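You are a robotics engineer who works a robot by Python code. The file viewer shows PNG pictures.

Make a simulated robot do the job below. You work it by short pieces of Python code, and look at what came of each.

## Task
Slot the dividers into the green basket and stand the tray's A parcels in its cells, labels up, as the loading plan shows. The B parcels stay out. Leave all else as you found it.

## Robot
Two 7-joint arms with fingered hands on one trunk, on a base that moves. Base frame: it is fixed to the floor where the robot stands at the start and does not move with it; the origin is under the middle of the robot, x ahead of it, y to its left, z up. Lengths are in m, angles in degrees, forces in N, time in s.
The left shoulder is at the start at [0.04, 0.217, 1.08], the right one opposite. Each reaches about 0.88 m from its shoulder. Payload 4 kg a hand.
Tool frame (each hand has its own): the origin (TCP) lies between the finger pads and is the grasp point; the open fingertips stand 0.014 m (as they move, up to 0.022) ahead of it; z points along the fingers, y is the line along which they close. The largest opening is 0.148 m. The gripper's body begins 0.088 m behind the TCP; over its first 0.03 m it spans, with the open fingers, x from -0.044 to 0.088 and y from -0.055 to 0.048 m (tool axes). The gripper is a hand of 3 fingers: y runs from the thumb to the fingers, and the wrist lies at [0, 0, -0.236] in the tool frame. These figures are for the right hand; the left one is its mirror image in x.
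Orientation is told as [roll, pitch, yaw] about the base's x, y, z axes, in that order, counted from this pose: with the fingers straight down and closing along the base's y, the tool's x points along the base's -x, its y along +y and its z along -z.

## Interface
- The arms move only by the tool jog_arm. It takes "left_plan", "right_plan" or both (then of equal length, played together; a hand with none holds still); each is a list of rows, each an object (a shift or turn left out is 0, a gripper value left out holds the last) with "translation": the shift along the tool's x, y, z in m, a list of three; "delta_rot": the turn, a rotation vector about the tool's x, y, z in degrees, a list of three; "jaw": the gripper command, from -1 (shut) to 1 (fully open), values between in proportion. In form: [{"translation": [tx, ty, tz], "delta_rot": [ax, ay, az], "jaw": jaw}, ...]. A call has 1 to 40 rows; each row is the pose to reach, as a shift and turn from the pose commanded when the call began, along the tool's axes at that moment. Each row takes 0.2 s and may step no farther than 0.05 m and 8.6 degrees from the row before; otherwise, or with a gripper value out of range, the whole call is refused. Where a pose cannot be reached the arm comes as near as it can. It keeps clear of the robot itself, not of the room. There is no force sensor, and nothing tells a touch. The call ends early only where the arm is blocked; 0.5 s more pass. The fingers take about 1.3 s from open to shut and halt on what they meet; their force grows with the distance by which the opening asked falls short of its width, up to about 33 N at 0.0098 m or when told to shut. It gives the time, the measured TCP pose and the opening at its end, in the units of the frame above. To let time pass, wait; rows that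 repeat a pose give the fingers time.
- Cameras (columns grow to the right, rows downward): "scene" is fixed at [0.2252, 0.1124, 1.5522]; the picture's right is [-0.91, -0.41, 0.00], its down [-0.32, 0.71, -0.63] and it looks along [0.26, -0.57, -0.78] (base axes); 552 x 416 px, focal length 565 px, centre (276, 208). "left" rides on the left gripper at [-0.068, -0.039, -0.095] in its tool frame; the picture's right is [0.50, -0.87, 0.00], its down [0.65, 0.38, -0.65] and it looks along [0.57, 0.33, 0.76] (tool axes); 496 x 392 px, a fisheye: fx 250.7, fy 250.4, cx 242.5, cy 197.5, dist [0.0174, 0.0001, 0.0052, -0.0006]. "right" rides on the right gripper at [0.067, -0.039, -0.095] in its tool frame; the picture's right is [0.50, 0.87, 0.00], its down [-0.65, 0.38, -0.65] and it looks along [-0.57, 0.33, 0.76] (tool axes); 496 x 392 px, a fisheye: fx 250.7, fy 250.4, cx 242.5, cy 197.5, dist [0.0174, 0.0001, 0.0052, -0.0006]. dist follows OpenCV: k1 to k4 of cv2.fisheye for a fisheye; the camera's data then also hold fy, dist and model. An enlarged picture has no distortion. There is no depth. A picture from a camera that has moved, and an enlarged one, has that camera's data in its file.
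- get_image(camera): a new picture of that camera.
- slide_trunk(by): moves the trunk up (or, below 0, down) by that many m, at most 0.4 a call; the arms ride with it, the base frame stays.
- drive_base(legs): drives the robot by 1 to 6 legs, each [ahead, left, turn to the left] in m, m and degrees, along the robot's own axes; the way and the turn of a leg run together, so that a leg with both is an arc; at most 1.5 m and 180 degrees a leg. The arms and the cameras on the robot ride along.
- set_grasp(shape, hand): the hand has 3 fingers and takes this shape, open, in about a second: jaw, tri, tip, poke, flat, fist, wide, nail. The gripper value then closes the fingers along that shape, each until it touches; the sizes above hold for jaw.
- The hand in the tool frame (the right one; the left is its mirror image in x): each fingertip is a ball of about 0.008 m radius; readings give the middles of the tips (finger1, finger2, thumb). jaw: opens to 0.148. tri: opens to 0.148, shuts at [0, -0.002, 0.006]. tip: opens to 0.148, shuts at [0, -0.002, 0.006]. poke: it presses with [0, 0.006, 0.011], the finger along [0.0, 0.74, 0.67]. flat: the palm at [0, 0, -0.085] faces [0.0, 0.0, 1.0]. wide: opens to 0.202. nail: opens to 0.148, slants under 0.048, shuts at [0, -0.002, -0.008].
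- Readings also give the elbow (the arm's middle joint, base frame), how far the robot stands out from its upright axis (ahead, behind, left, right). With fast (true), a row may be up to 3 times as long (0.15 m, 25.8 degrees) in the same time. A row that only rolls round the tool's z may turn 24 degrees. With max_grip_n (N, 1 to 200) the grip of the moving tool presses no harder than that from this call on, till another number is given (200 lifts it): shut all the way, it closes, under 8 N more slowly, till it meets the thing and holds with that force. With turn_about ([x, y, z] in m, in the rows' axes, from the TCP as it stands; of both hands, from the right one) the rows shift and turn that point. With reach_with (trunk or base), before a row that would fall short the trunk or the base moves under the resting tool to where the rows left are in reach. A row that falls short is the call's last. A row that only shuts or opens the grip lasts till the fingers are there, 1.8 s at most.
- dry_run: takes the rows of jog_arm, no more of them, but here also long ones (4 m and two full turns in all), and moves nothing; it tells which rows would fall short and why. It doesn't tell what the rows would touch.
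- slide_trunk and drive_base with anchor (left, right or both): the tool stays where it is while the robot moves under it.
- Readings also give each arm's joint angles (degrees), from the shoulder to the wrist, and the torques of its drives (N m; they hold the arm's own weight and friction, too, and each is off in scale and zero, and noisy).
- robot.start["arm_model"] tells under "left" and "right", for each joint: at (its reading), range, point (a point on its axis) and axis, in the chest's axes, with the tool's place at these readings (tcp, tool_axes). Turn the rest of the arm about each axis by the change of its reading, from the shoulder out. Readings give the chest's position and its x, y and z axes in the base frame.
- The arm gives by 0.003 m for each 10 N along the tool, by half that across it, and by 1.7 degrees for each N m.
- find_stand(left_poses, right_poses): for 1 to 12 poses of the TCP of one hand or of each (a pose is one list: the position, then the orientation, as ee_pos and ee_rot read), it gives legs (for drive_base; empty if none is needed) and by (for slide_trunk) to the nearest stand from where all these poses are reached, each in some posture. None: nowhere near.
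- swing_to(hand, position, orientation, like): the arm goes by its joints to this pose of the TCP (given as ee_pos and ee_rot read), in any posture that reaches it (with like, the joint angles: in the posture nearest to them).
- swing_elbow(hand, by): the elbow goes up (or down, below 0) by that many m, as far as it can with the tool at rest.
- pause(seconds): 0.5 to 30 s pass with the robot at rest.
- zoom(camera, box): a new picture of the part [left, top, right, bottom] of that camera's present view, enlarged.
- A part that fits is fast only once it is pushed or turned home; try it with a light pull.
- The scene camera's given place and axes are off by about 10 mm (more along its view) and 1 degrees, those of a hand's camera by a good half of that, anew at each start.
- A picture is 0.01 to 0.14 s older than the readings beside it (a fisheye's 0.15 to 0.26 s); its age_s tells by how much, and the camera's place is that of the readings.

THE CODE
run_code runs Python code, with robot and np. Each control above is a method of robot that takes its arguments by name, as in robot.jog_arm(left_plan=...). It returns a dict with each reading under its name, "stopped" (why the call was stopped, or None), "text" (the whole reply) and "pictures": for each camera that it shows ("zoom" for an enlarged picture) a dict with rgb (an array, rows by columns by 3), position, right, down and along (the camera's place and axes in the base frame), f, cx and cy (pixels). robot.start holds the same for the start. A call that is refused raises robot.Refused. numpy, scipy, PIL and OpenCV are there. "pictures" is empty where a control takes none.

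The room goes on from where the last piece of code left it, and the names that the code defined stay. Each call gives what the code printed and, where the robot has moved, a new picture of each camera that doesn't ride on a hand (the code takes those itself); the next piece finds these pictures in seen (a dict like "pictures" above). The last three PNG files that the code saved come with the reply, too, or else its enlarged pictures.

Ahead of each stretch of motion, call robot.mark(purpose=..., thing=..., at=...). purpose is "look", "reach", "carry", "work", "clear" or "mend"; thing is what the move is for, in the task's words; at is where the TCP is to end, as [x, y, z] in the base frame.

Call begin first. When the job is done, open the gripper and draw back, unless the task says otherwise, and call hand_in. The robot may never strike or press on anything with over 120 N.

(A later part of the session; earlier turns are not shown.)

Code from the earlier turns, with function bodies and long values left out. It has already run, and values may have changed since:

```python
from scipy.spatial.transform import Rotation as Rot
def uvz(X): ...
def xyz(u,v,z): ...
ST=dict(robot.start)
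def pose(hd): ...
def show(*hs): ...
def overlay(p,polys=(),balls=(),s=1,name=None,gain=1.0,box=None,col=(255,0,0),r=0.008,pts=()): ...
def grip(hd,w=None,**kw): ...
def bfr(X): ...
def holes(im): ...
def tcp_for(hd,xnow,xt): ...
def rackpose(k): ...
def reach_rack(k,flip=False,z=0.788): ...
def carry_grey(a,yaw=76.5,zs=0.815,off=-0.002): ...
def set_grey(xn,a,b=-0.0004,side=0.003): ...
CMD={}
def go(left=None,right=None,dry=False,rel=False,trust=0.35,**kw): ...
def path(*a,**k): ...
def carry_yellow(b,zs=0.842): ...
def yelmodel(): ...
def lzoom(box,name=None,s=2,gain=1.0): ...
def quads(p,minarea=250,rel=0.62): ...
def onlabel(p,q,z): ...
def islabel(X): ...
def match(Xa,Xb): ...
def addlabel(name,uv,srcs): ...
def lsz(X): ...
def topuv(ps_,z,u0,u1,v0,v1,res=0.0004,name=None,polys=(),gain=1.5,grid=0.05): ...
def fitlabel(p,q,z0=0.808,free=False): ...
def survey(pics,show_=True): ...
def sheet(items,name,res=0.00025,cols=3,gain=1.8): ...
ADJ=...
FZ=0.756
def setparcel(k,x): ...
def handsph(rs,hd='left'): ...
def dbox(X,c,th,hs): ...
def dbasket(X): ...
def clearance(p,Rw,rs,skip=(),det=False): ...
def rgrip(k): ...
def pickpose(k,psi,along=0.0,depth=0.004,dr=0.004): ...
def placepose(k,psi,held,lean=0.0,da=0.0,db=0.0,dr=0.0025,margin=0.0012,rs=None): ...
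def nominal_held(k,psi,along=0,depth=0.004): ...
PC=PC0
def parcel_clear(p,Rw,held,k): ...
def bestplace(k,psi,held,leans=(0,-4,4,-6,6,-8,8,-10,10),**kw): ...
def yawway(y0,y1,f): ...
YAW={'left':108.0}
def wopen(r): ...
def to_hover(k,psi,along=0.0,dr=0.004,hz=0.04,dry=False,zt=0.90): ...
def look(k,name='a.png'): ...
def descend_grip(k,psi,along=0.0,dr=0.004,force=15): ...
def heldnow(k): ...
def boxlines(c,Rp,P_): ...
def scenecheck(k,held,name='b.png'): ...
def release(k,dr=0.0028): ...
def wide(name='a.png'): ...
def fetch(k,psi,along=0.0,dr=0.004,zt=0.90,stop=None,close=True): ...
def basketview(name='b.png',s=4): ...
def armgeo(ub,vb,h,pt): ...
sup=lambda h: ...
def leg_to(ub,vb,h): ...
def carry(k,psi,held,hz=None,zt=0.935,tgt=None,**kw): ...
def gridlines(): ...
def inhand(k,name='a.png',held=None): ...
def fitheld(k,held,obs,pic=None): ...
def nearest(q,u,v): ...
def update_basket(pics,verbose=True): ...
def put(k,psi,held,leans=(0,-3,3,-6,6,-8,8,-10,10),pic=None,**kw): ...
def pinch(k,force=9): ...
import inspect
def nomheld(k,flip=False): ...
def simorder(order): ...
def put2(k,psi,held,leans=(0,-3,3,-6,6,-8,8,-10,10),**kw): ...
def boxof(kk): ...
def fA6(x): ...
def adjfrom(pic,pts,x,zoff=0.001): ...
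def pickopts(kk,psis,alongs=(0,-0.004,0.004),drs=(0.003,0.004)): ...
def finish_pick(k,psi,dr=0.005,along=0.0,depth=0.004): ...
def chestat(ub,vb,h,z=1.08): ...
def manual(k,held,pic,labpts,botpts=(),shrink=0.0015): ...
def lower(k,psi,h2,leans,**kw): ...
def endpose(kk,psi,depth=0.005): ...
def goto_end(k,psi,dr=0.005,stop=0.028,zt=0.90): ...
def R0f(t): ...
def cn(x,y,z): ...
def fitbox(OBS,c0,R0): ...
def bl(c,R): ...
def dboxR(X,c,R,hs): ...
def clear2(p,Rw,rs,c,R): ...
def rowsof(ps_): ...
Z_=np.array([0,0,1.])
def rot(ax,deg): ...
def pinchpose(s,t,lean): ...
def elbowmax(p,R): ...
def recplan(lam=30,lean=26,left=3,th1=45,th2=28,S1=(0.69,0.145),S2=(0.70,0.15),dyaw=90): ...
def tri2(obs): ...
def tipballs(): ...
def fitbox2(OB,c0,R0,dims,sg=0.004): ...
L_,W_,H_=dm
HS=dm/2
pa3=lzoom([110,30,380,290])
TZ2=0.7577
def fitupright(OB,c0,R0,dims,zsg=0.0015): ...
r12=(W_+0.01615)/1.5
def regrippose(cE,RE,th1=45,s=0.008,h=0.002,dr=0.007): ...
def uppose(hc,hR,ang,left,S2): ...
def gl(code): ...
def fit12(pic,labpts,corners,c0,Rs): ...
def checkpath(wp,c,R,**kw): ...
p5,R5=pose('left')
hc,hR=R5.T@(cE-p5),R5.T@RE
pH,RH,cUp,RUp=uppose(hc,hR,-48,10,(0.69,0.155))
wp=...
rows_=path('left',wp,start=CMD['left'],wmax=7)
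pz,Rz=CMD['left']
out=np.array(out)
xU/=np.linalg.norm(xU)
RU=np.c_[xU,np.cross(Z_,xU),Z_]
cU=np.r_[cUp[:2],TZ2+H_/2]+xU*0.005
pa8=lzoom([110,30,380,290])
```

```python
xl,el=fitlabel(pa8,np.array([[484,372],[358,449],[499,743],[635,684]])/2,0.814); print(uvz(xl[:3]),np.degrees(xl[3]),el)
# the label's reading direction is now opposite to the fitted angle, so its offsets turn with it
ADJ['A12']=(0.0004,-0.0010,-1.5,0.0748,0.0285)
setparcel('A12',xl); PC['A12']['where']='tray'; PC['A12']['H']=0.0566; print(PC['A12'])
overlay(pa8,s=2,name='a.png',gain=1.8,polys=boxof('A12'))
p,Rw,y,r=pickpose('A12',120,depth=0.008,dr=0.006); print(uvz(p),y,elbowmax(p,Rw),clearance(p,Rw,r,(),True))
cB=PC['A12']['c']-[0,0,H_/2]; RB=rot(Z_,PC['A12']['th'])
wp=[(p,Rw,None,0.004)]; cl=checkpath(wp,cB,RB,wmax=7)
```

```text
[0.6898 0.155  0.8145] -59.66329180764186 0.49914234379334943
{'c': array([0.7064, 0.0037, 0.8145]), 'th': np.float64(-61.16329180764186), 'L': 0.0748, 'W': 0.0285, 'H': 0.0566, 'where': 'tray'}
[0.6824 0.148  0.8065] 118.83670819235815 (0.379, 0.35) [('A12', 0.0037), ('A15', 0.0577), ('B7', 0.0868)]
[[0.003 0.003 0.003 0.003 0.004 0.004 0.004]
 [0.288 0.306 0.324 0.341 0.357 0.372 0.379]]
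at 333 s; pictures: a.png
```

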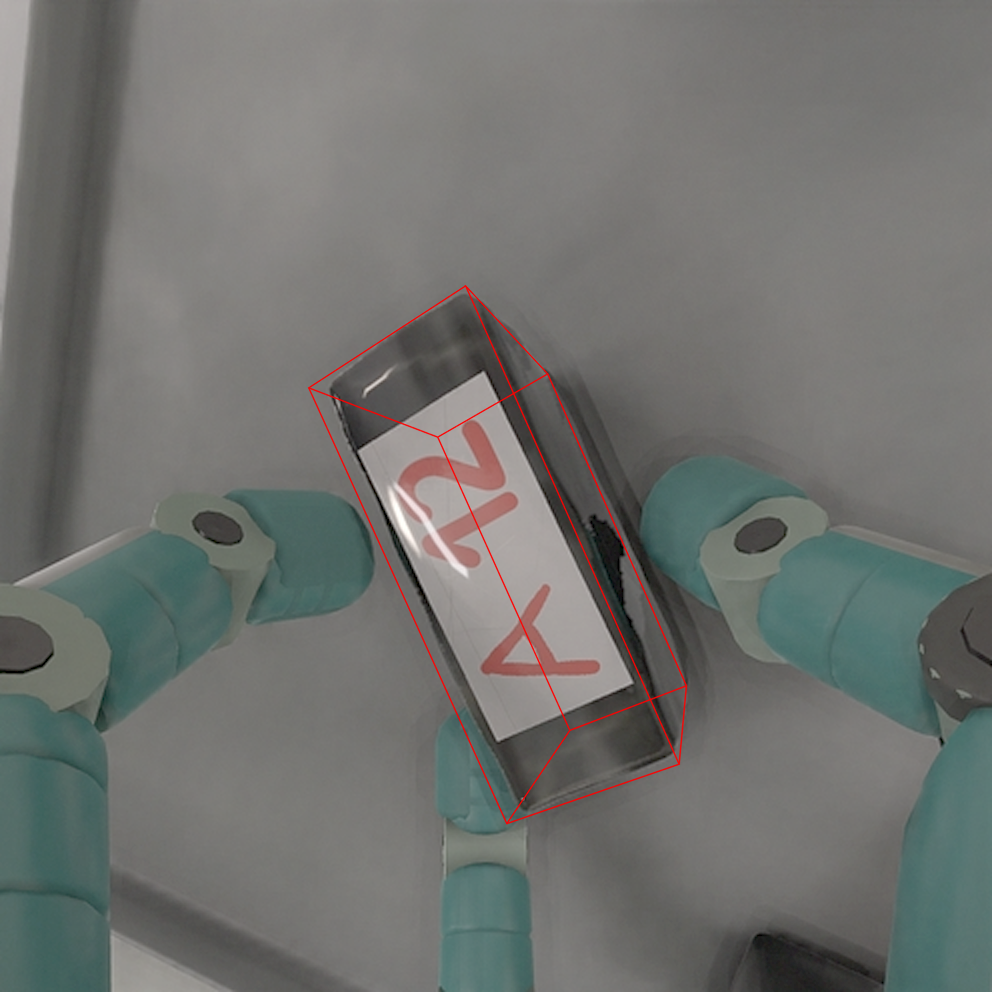

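```python
ADJ['A12']=(0.0002,-0.0001,-1.5,0.0748,0.028); setparcel('A12',xl); PC['A12']['H']=0.0566; k='A12'
p,Rw,y,r=pickpose(k,120,depth=0.008,dr=0.006)
if go(left=[(p,Rw,None,0.004)],dry=True,wmax=5):
    go(left=[(p,Rw,None,0.004)],wmax=5); YAW['left']=y; e=pose('left')[0]-p; print(uvz(e)); show('left')
    held=pinch(k) if np.linalg.norm(e)<0.004 else None
    pic=inhand(k,'c.png',held); h2=fitheld(k,held,[],pic)
    if 0.035<ST['left_gripper_width']<0.047:
        tgt=bestplace(k,-102.3,held,leans=(0,-3,-5,-7))
        robot_mark=robot.mark
        tgt=carry(k,-102.3,held,tgt=tgt)
        if tgt: pic=lzoom([110,30,380,290]); h2=fitheld(k,held,[],pic); inhand(k,'a.png',h2); M=scenecheck(k,h2)
```

```text
every row is in reach
[-0.0003  0.0013 -0.0005]
left xyz [0.699, 0.0012, 0.806] uvz [0.6827 0.1501 0.806 ] rot [-0.1, -0.1, 119.0] w 0.0554 q [72.5, 118.5, -92.6, 126.9, -118.4, 83.8, 79.4] elbow [0.5345 0.3675 1.1337]
t 336.2 stopped None base [0.1422, -0.0745, -65.5] chest [0.1398, -0.0763, 1.0932]
width 0.0388 [[-0.0168, 0.0135, 0.0031], [0.0185, 0.0139, 0.004], [0.0004, -0.0278, 0.0056]]
held [ 0.0011 -0.0084 -0.0083] from tips y -0.0076 gap 0.0253
label found
held change [-0.0018  0.0009 -0.0011 -1.8563  1.0187  0.2031] rms 0.25
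A12 place lean 0 da -0.0015 drop 0.0075 parcel clear 0.0044 [('grey', 0.0014), ('A13', 0.0016), ('yellow', 0.0061)]
every row is in reach
left xyz [0.6001, -0.2608, 0.8675] uvz [ 0.6419 -0.127   0.8675] rot [-0.1, -0.1, -102.0] w 0.0384 q [61.8, 70.0, -54.4, 129.2, -137.9, 128.4, -116.4] elbow [0.7032 0.1428 1.0448]
t 343.5 stopped None base [0.1423, -0.0745, -65.5] chest [0.1393, -0.0772, 1.1001]
[[-0.0179, 0.0141, 0.0044], [0.0167, 0.0143, 0.0037], [0.0006, -0.0284, 0.0058]]
label found
held change [-0.0025  0.0015  0.     -3.509   1.4008  0.5362] rms 0.34
at 344 s; pictures: scene, c.png, a.png, b.png
```

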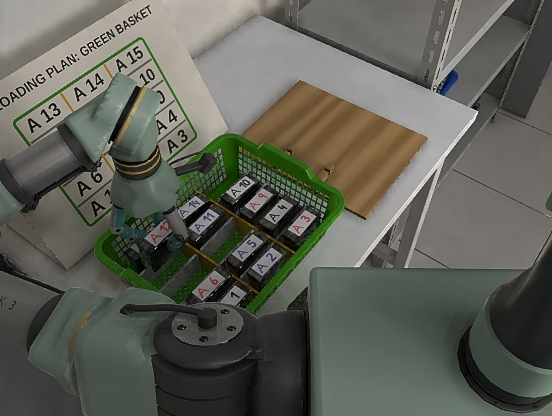

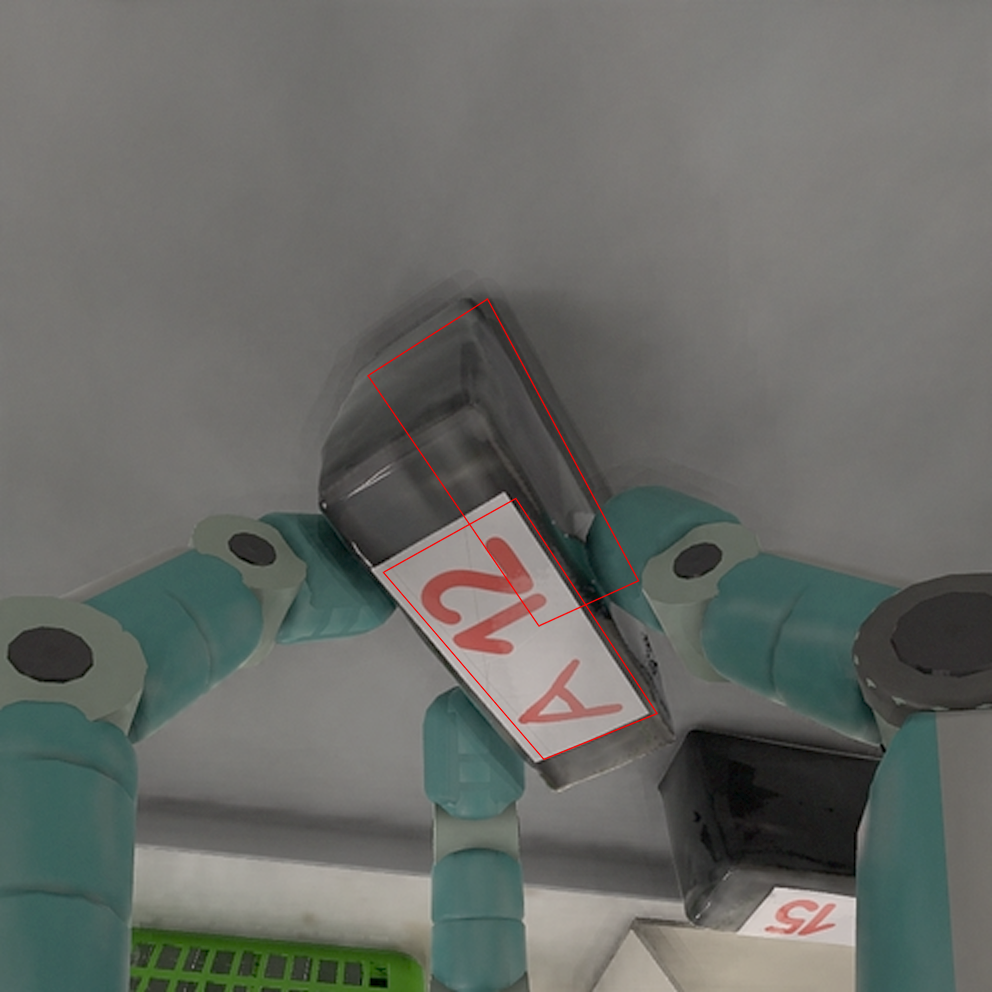

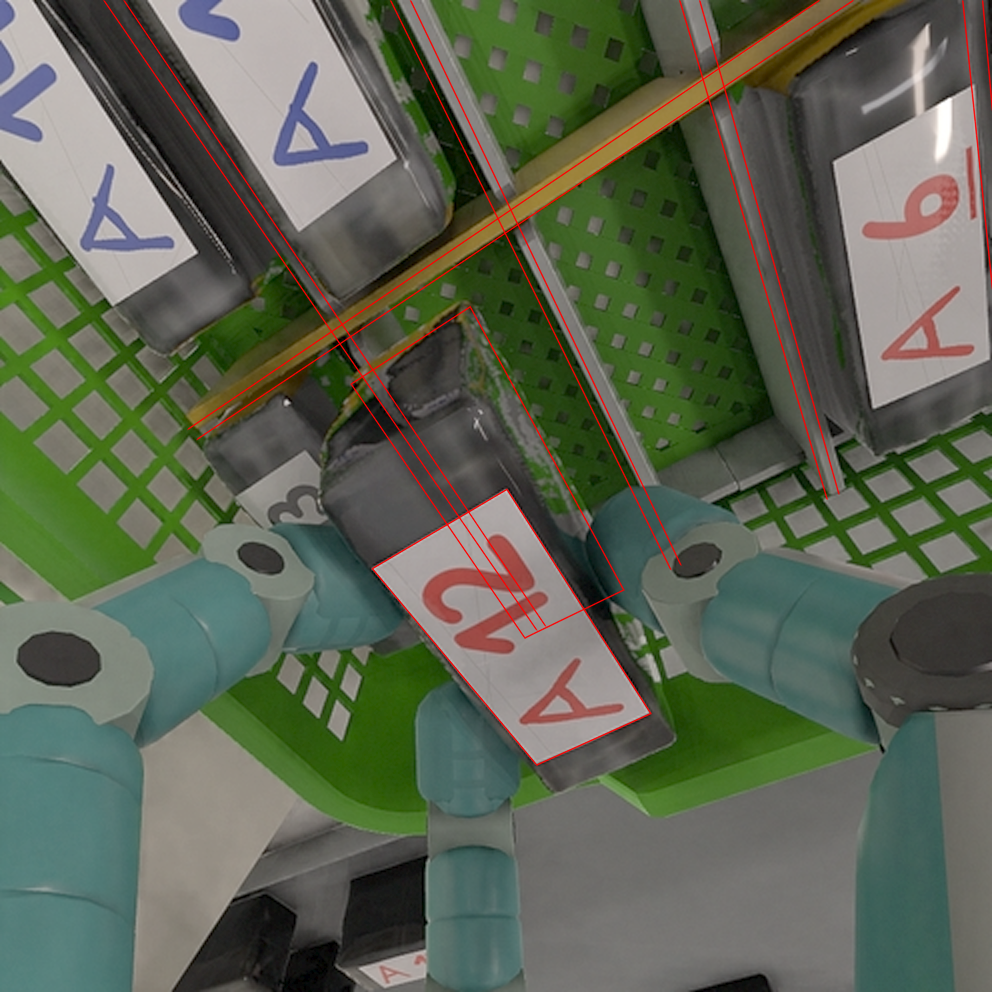

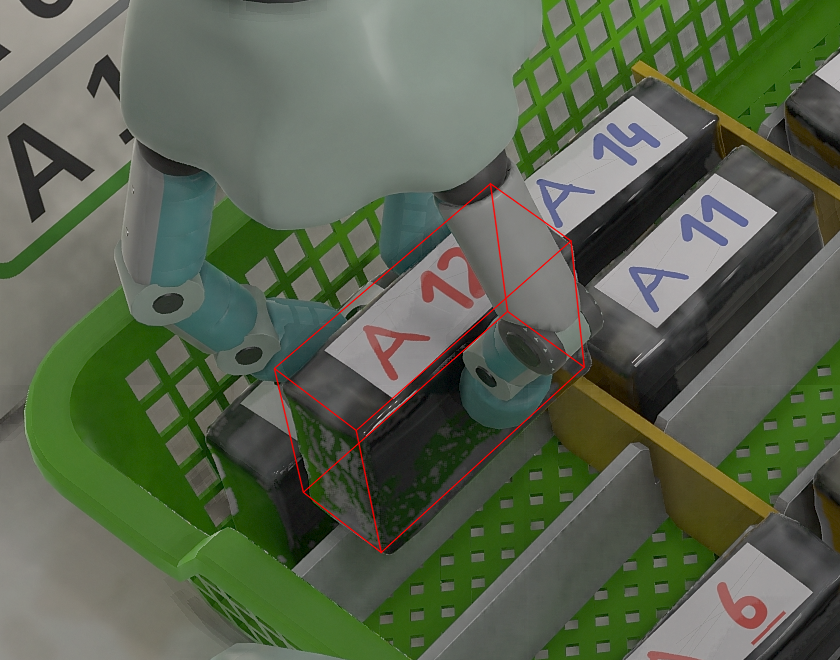

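```python
xl13,el13=fitlabel(pa3,np.array([[311,35],[598,20],[587,163],[335,172]])/2,0.809); print(bfr(xl13[:3]),el13)
PC['A13']['c']=np.r_[xl13[:2],0.8095]
res=put2(k,-102.3,held,leans=(0,-2,-4,-6,-7))
if res and res[1]:
    release(k,dr=0.003); pic=wide(); update_basket([pic])
M=scenecheck(k,res[0] if res else held)
```

```text
[0.0973 0.0883 0.8107] 0.7882134221036906
label found
held change [-0.0025  0.0015  0.     -3.509   1.4008  0.5362] rms 0.34
A12 place lean 0 da 0 drop 0.0095 parcel clear 0.0046 [('grey', 0.0013), ('A13', 0.0055), ('basket', 0.0074)]
place error [ 0.0002 -0.0003  0.0006] [[-0.0179, 0.0141, 0.0044], [0.0175, 0.0145, 0.0025], [0.0006, -0.0284, 0.0058]]
label found
held change [-0.0003  0.0001 -0.0008 -0.4604  0.8584 -0.362 ] rms 0.13
ok 0.0009 1.0
open 0.0495 [[-0.0271, 0.0159, 0.0052], [0.0264, 0.0158, 0.0056], [-0.0005, -0.0324, 0.0064]]
seen A12 [0.0428 0.0897 0.8146] cell 0.0442 0.0905 H 0.0566
at 347 s; pictures: scene, a.png, b.png
```

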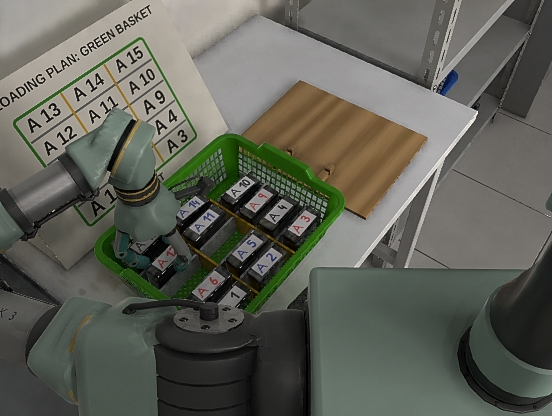

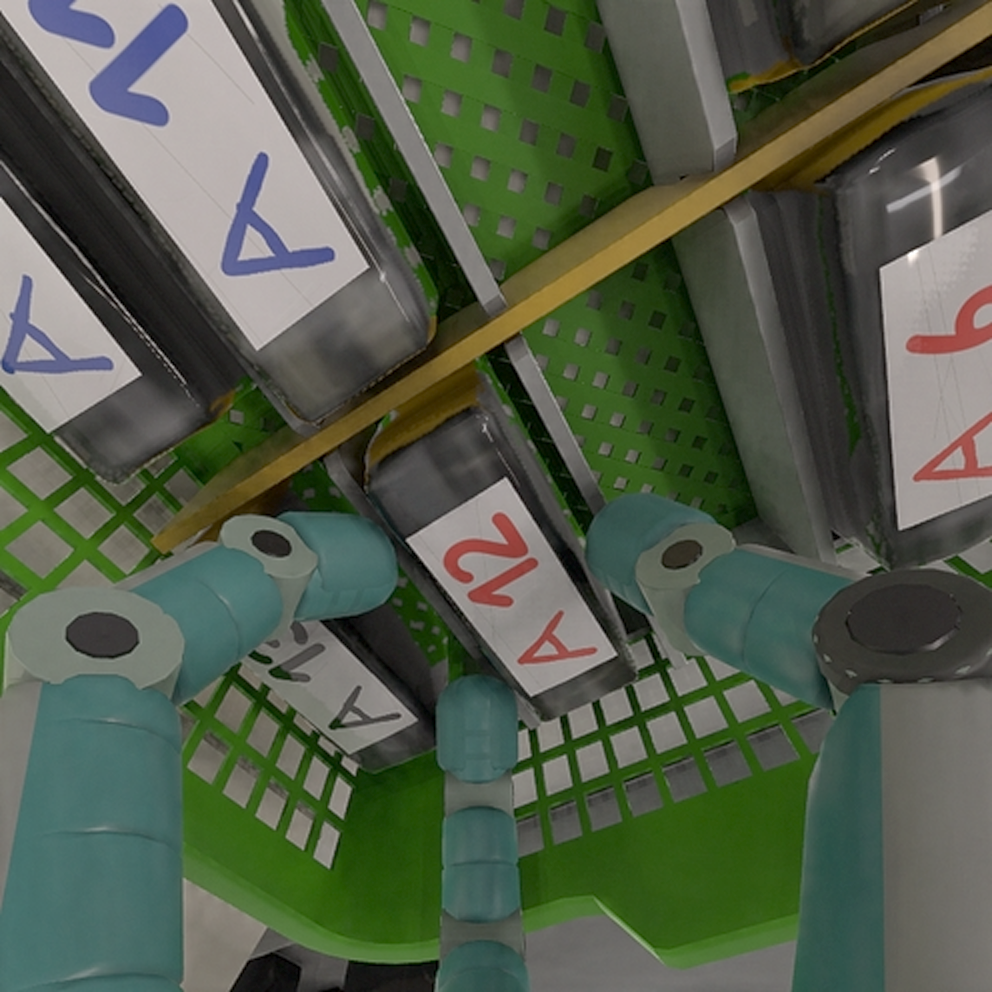

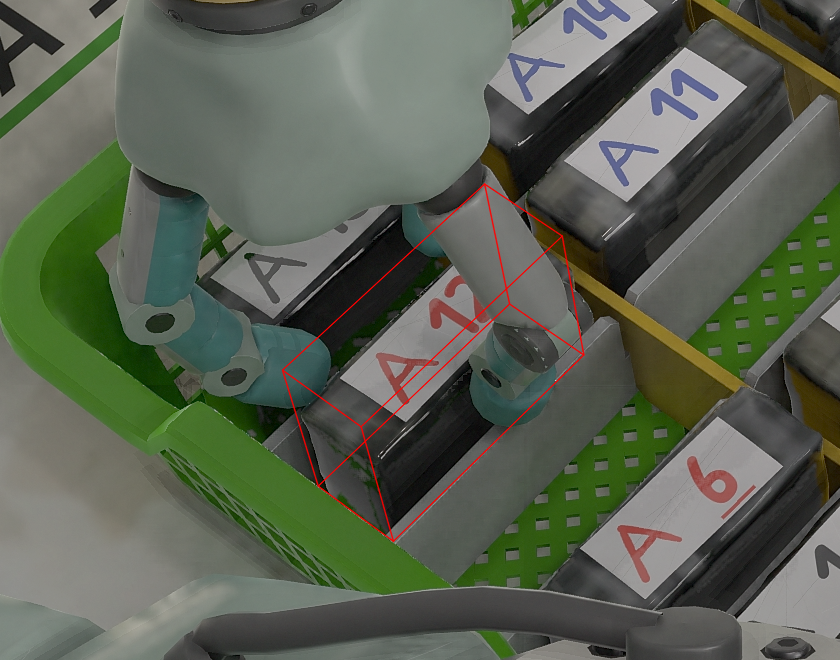

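```python
TZ=0.7575
for kk in PC:
    if PC[kk]['where']=='tray': PC[kk]['H']=PC[kk]['c'][2]-TZ
for kk,zz in dict(A10=.812,A9=.8097,A5=.8107,A11=.8092,A12=.8135,A6=.8125,A4=.8127,A14=.8057,A13=.8095).items(): PC[kk]['c'][2]=zz; PC[kk]['H']=zz-FZ
k='A15'; fetch(k,-12,dr=0.005,stop=0.026); res,pics=look(k)
```

```text
A15 pick clearance [('B4', 0.0359), ('A8', 0.0416), ('basket', 0.1012)]
every row is in reach
left xyz [0.7951, -0.0855, 0.8299] uvz [0.7951 0.0858 0.8299] rot [-0.1, -0.2, -14.2] w 0.0547 q [53.1, 101.9, -67.5, 104.8, -112.8, 89.1, -60.9] elbow [0.6203 0.2949 1.138 ]
t 350.8 stopped None base [0.1423, -0.0745, -65.5] chest [0.1401, -0.0765, 1.0993]
pick error uvz [0.0003 0.0019 0.0256]
A15 [0.7958 0.0762 0.8081] -13.6 0.28 2 [0.8081 0.8084]
label moved by [ 0.0016  0.0029 -0.0002] -0.015652080439857736
at 351 s; pictures: scene, a.png
```

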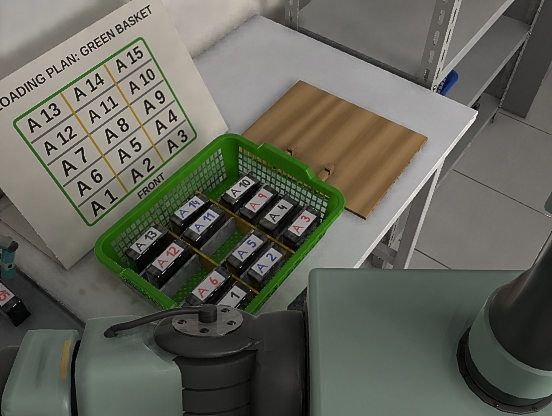

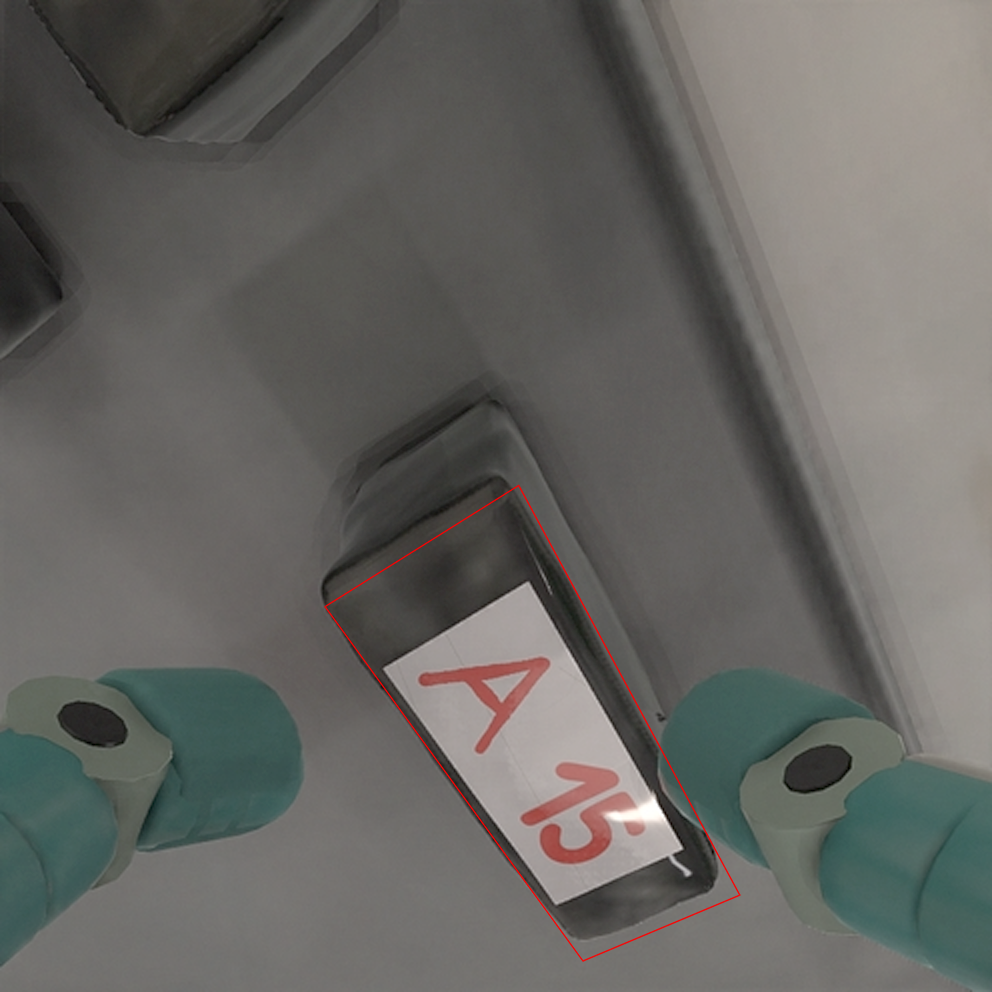

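```python
old=PC[k]['c'].copy(); setparcel(k,res[k][0]); PC[k]['c']=0.75*PC[k]['c']+0.25*old
held=finish_pick(k,-12,dr=0.005,depth=0.005)
if held is not None and 0.035<ST['left_gripper_width']<0.047:
    tgt=carry(k,77.7,held)
    if tgt: pic=lzoom([110,30,380,290]); h2=fitheld(k,held,[],pic); inhand(k,'a.png',h2); M=scenecheck(k,h2)
else: wide()
```

```text
clearance [('B4', 0.0349), ('A8', 0.0418), ('basket', 0.1025)]
pick error [ 0.      0.0016 -0.0006]
width 0.0431 [[-0.0211, 0.0128, 0.0067], [0.0229, 0.0135, 0.0051], [0.0003, -0.0304, 0.0059]]
held [ 0.0001 -0.0107 -0.0054] from tips y -0.0092 gap 0.0274
A15 place lean -6 da -0.0015 drop 0.028 parcel clear 0.0048 [('basket', 0.0012), ('A10', 0.0015), ('grey', 0.0183)]
every row is in reach
left xyz [0.5786, -0.4415, 0.8699] uvz [ 0.6594 -0.3081  0.8699] rot [-5.8, 0.2, 77.8] w 0.0404 q [82.3, 43.5, -76.3, 102.0, -144.1, 126.1, 65.4] elbow [ 0.7046 -0.0386  1.0631]
t 357.5 stopped None base [0.1423, -0.0745, -65.5] chest [0.139, -0.0786, 1.0945]
[[-0.0168, 0.0113, 0.0042], [0.0188, 0.0092, 0.0036], [0.0001, -0.0316, 0.0064]]
label found
held change [ 0.0021 -0.0011  0.0018 -1.5754 -1.4452 -1.1821] rms 0.4
at 358 s; pictures: scene, a.png, b.png
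```

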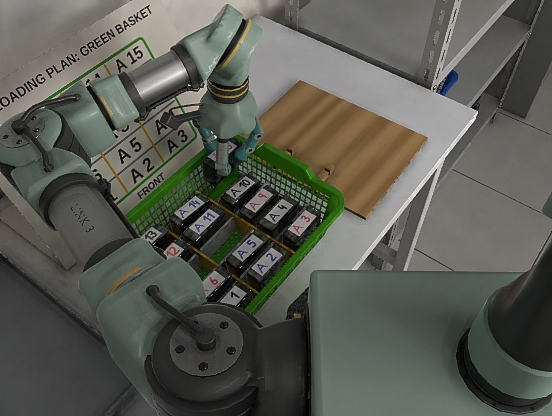

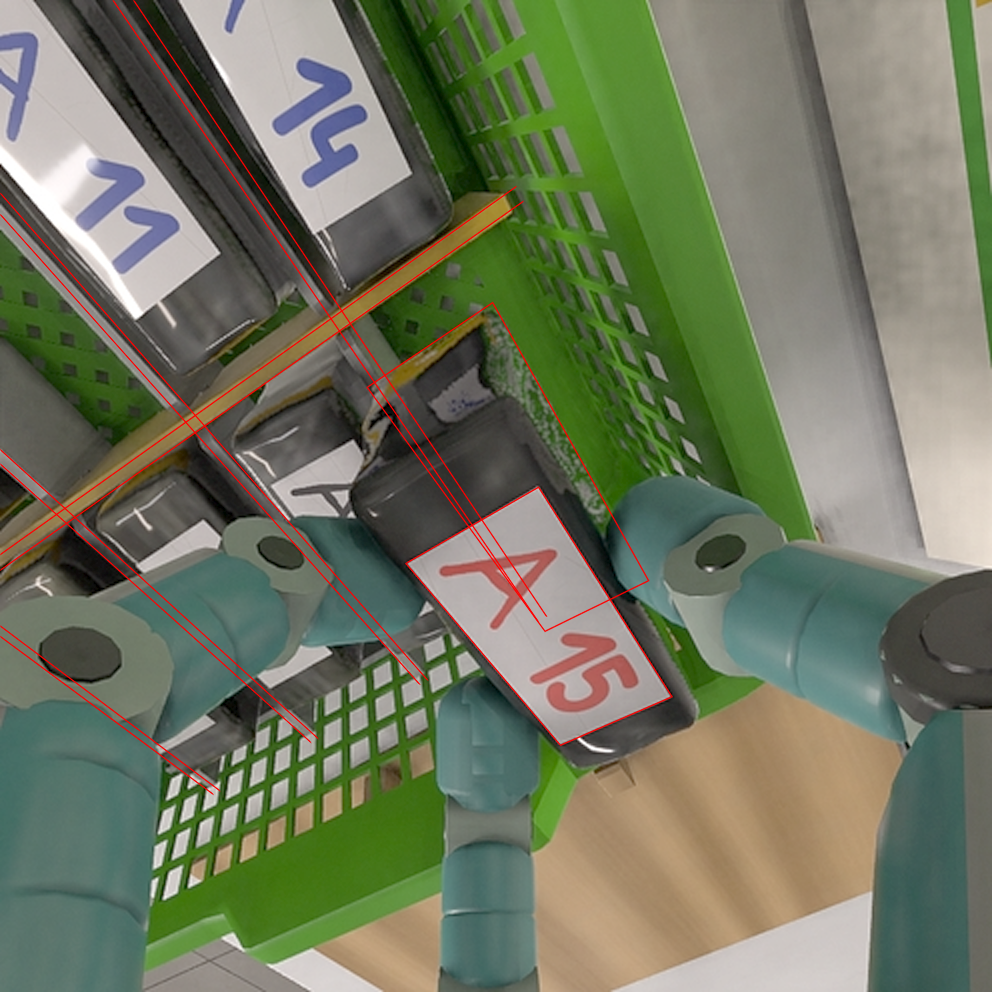

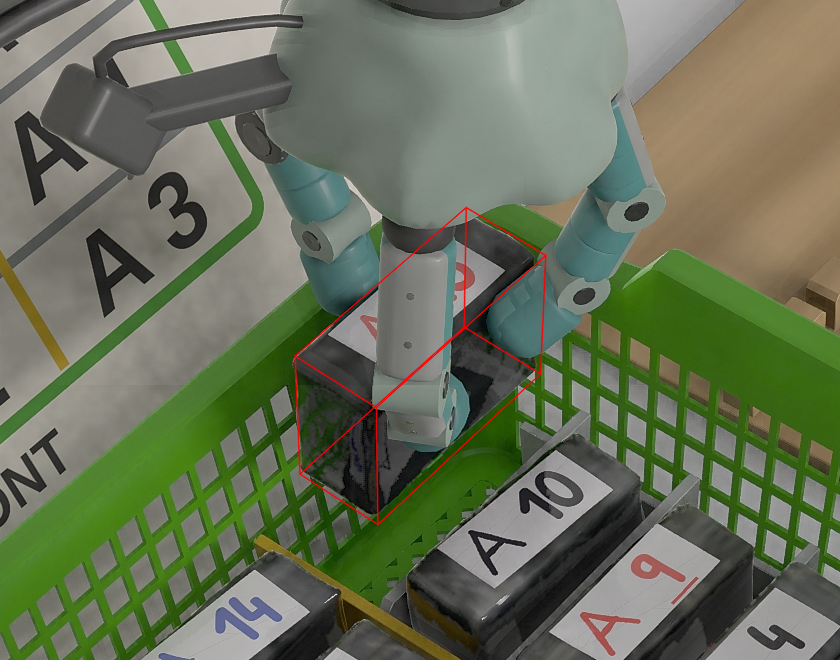

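```python
res=put2(k,77.7,held,leans=(0,-3,-4,-5,-6,-7),margin=0.0006)
if res and res[1]:
    release(k,dr=0.003); pic=wide(); update_basket([pic])
M=scenecheck(k,res[0] if res else held)
```

```text
label found
held change [ 0.0022 -0.0011  0.0018 -1.6276 -1.4035 -1.2105] rms 0.4
A15 place lean -4 da -0.0015 drop 0.0265 parcel clear 0.0047 [('A10', 0.0008), ('basket', 0.0012), ('A14', 0.017)]
place error [-0.0012  0.0002  0.0017] [[-0.0168, 0.0113, 0.0042], [0.0188, 0.0092, 0.0036], [0.0001, -0.0316, 0.0064]]
label found
held change [ 0.0001 -0.0001  0.0006 -0.255   0.1527 -0.1742] rms 0.15
ok 0.0006 0.3
open 0.0496 [[-0.0261, 0.0155, 0.0051], [0.0275, 0.0153, 0.0045], [-0.0004, -0.034, 0.005]]
seen A15 [ 0.0863 -0.0884  0.8054] cell 0.088 -0.0905 H 0.0506
at 360 s; pictures: scene, a.png, b.png
```

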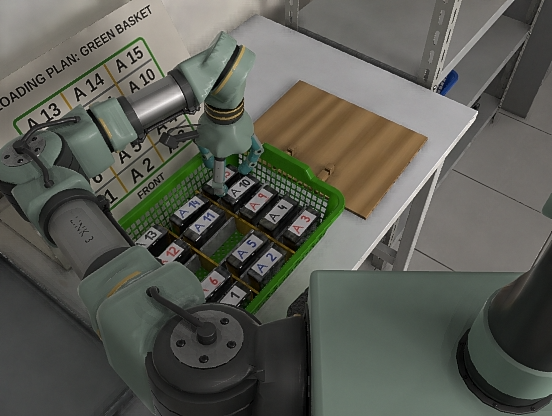

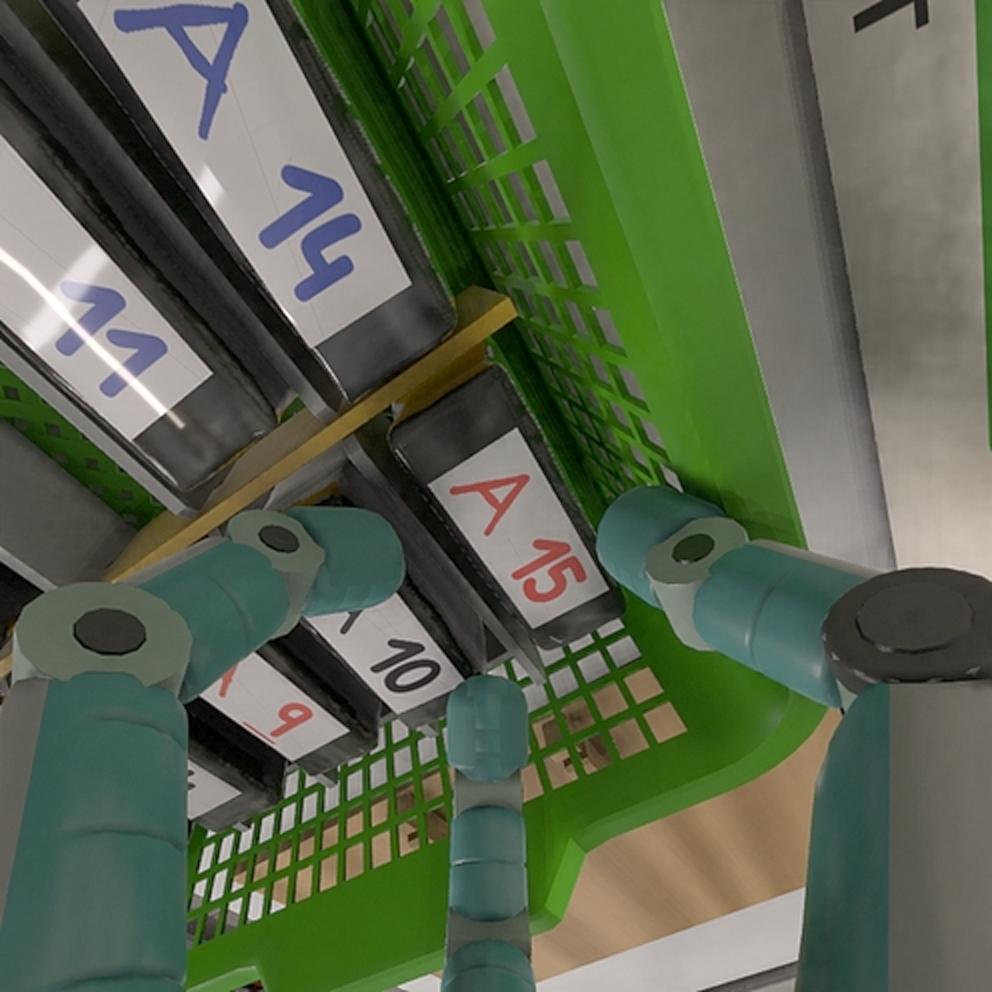

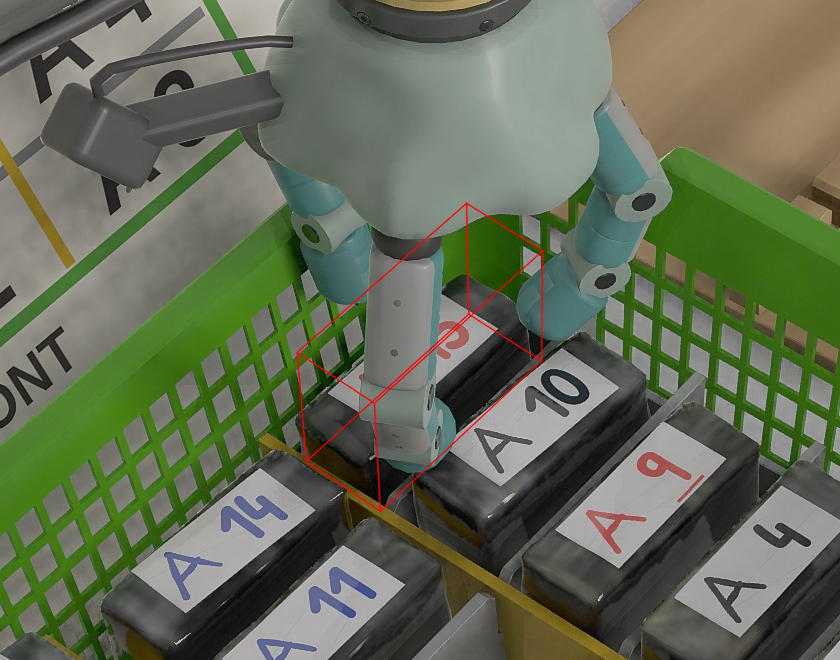

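```python
src_fetch=inspect.getsource(fetch); src_carry=inspect.getsource(carry)
exec(src_fetch.replace("xyz(0.70,0.03+0.25*","xyz(0.70,0.065+0.25*")); exec(src_carry.replace("xyz(0.70,0.03+0.25*","xyz(0.70,0.065+0.25*"))
k='A8'; pickopts(k,(168,),alongs=(0,-0.003),drs=(0.003,))
fetch(k,168,dr=0.003,stop=0.026); res,pics=look(k)
```

```text
A8 167 0 0.003 [('B4', 0.0032), ('B12', 0.1075), ('A7', 0.1455)]
A8 167 -0.003 0.003 [('B4', 0.0033), ('B12', 0.1074), ('A7', 0.1454)]
A8 pick clearance [('B4', 0.0032), ('B12', 0.1075), ('A7', 0.1455)]
every row is in reach
left xyz [0.9045, -0.1424, 0.8327] uvz [0.9141 0.0536 0.8327] rot [0.0, -0.1, 166.8] w 0.0483 q [58.2, 82.3, -56.3, 69.9, -130.1, 110.2, 93.3] elbow [0.6783 0.2097 1.066 ]
t 364.9 stopped None base [0.1423, -0.0745, -65.5] chest [0.1418, -0.0773, 1.0944]
pick error uvz [0.0001 0.0007 0.0257]
A8 [0.9148 0.0575 0.8077] -11.9 0.49 3 [0.8078 0.8077 0.808 ]
label moved by [ 0.0005 -0.0024 -0.0033] 0.014761323270619162
at 365 s; pictures: scene, a.png
```

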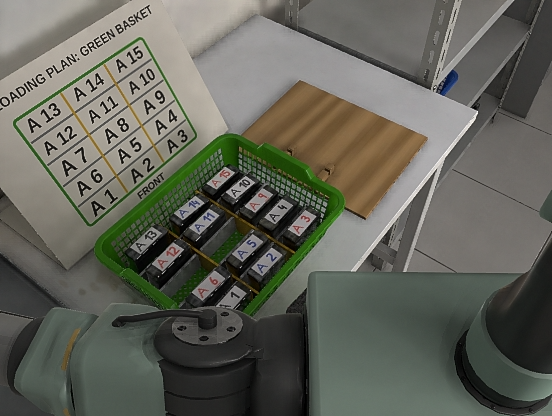

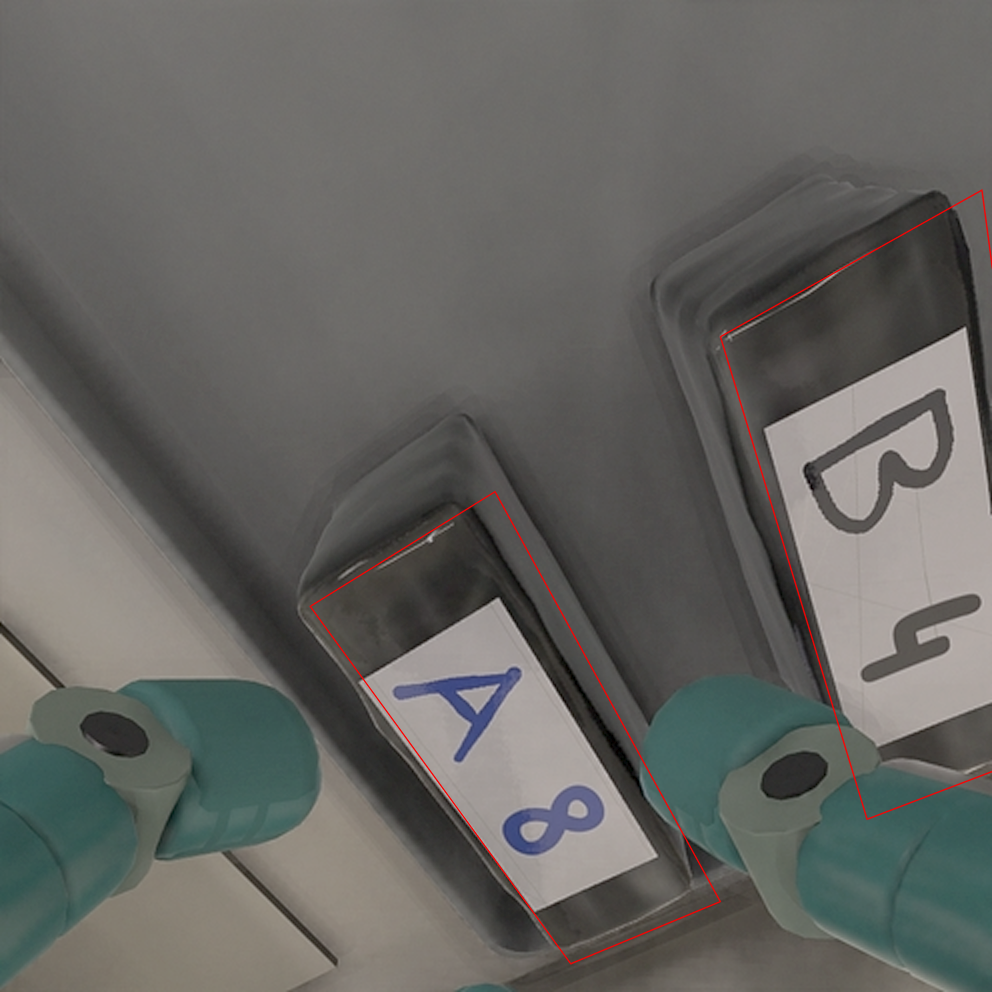

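```python
setparcel(k,res[k][0]); PC[k]['c']=PC[k]['c']+xyz(0,0.0004,0.001); PC[k]['H']=PC[k]['c'][2]-TZ; PC['B4']['c']=PC['B4']['c']-xyz(0,0.0013,0)
held=finish_pick(k,168,dr=0.003,depth=0.0055)
if held is not None and 0.034<ST['left_gripper_width']<0.047:
    picA=[lzoom([90,20,400,300]),lzoom([200,60,460,300])]
    tgt=carry(k,77.7,held)
    if tgt: pic=lzoom([110,30,380,290]); h2=fitheld(k,held,[],pic); inhand(k,'a.png',h2); M=scenecheck(k,h2)
else: wide()
```

```text
clearance [('B4', 0.0035), ('B12', 0.1086), ('A7', 0.1472)]
pick error [ 0.0002 -0.0016  0.0005]
width 0.0401 [[-0.0205, 0.0141, 0.0055], [0.0237, 0.0135, 0.0048], [0.0, -0.0295, 0.0056]]
held [-0.0001 -0.01   -0.0049] from tips y -0.0084 gap 0.0272
A8 place lean 0 da 0 drop 0.022 parcel clear 0.0064 [('A11', 0.0014), ('A5', 0.0018), ('A6', 0.0105)]
every row is in reach
left xyz [0.522, -0.3369, 0.8691] uvz [ 0.5818 -0.218   0.8691] rot [0.0, 0.1, 77.6] w 0.0379 q [75.4, 52.9, -69.6, 126.1, -137.7, 127.5, 79.3] elbow [0.7113 0.0251 1.0486]
t 372.5 stopped None base [0.1423, -0.0745, -65.5] chest [0.1407, -0.0778, 1.0992]
[[-0.0153, 0.0128, 0.0039], [0.0171, 0.0125, 0.0041], [0.0, -0.0305, 0.0059]]
label found
held change [ 0.0009 -0.0015 -0.0005 -2.0916  0.0196  0.834 ] rms 0.24
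at 373 s; pictures: scene, a.png, b.png
```

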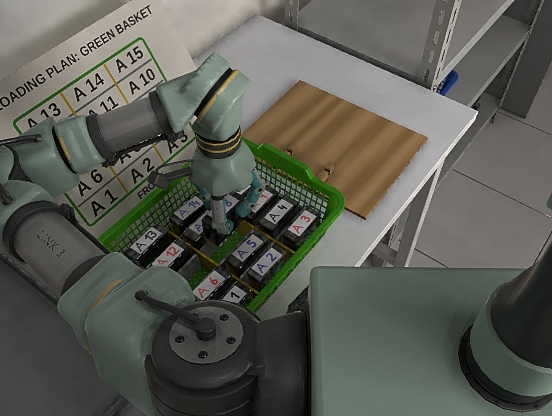

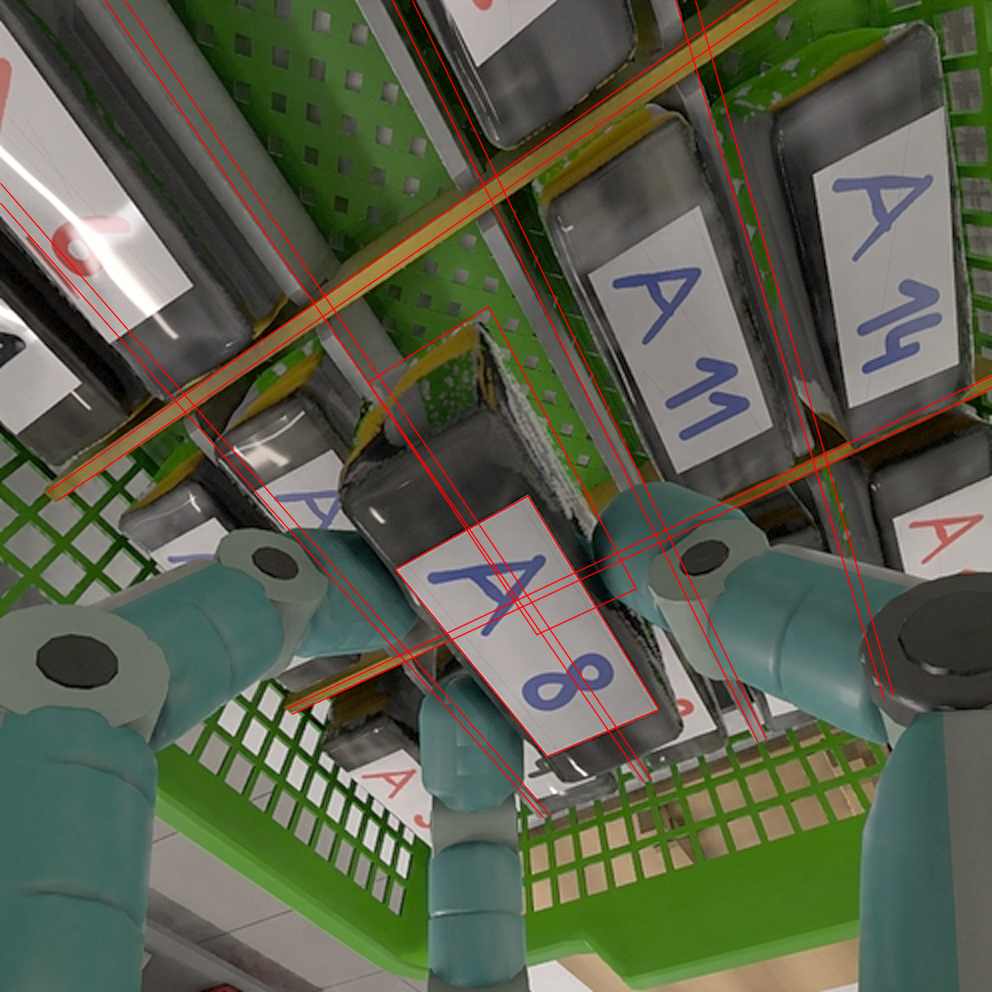

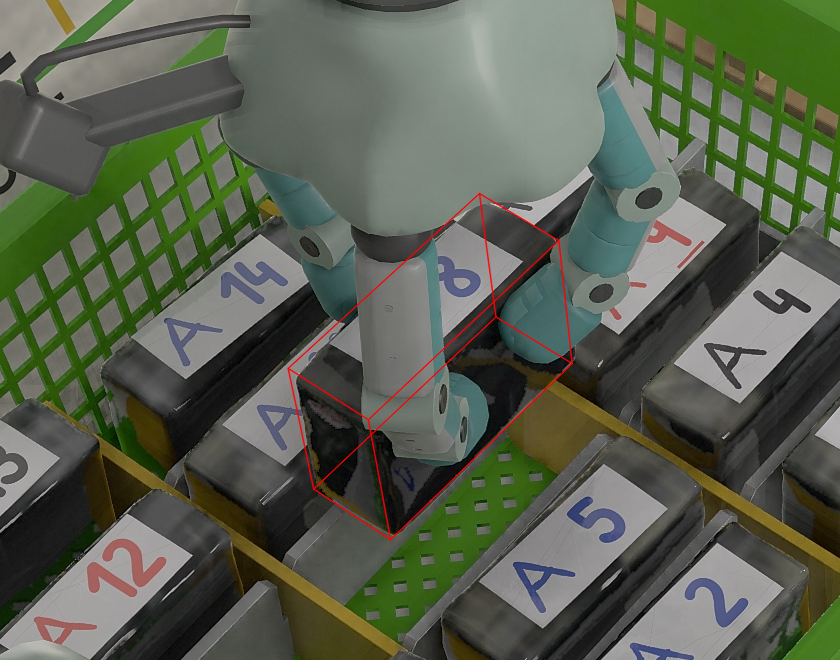

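```python
res=put2(k,77.7,held,leans=(0,-2,2),margin=0.0008)
if res and res[1]:
    release(k,dr=0.003); pic=wide(); update_basket([pic])
M=scenecheck(k,res[0] if res else held)
wl=[[xyz(u_,0.0,z_),xyz(u_,0.34,z_)] for u_,z_ in((0.98,0.77),(1.01,0.75))]
overlay(picA[1],s=2,name='c.png',gain=1.6,polys=boxof('B4')+boxof('B12')+boxof('A7')+wl)
```

```text
seen A11 [0.044  0.0015 0.8095] cell 0.0442 0 H 0.0532
seen A14 [ 0.0858 -0.0063  0.8058] cell 0.088 0 H 0.0497
label found
held change [ 0.0009 -0.0015 -0.0006 -1.9331  0.0235  0.8325] rms 0.25
A8 place lean 0 da 0 drop 0.0235 parcel clear 0.0064 [('A5', 0.0011), ('A11', 0.0033), ('A6', 0.0095)]
place error [0.0013 0.0007 0.0008] [[-0.0144, 0.0118, 0.0031], [0.0167, 0.0116, 0.0035], [0.0, -0.0305, 0.0059]]
label found
held change [-0.0001  0.0001  0.0012 -0.3032 -0.5663  0.2946] rms 0.19
ok 0.0012 0.7
open 0.0484 [[-0.027, 0.0159, 0.006], [0.0269, 0.0168, 0.0056], [-0.0003, -0.0319, 0.006]]
seen A9 [ 0.0011 -0.0872  0.809 ] cell 0.0011 -0.0905 H 0.0537
at 375 s; pictures: scene, a.png, b.png, c.png
```

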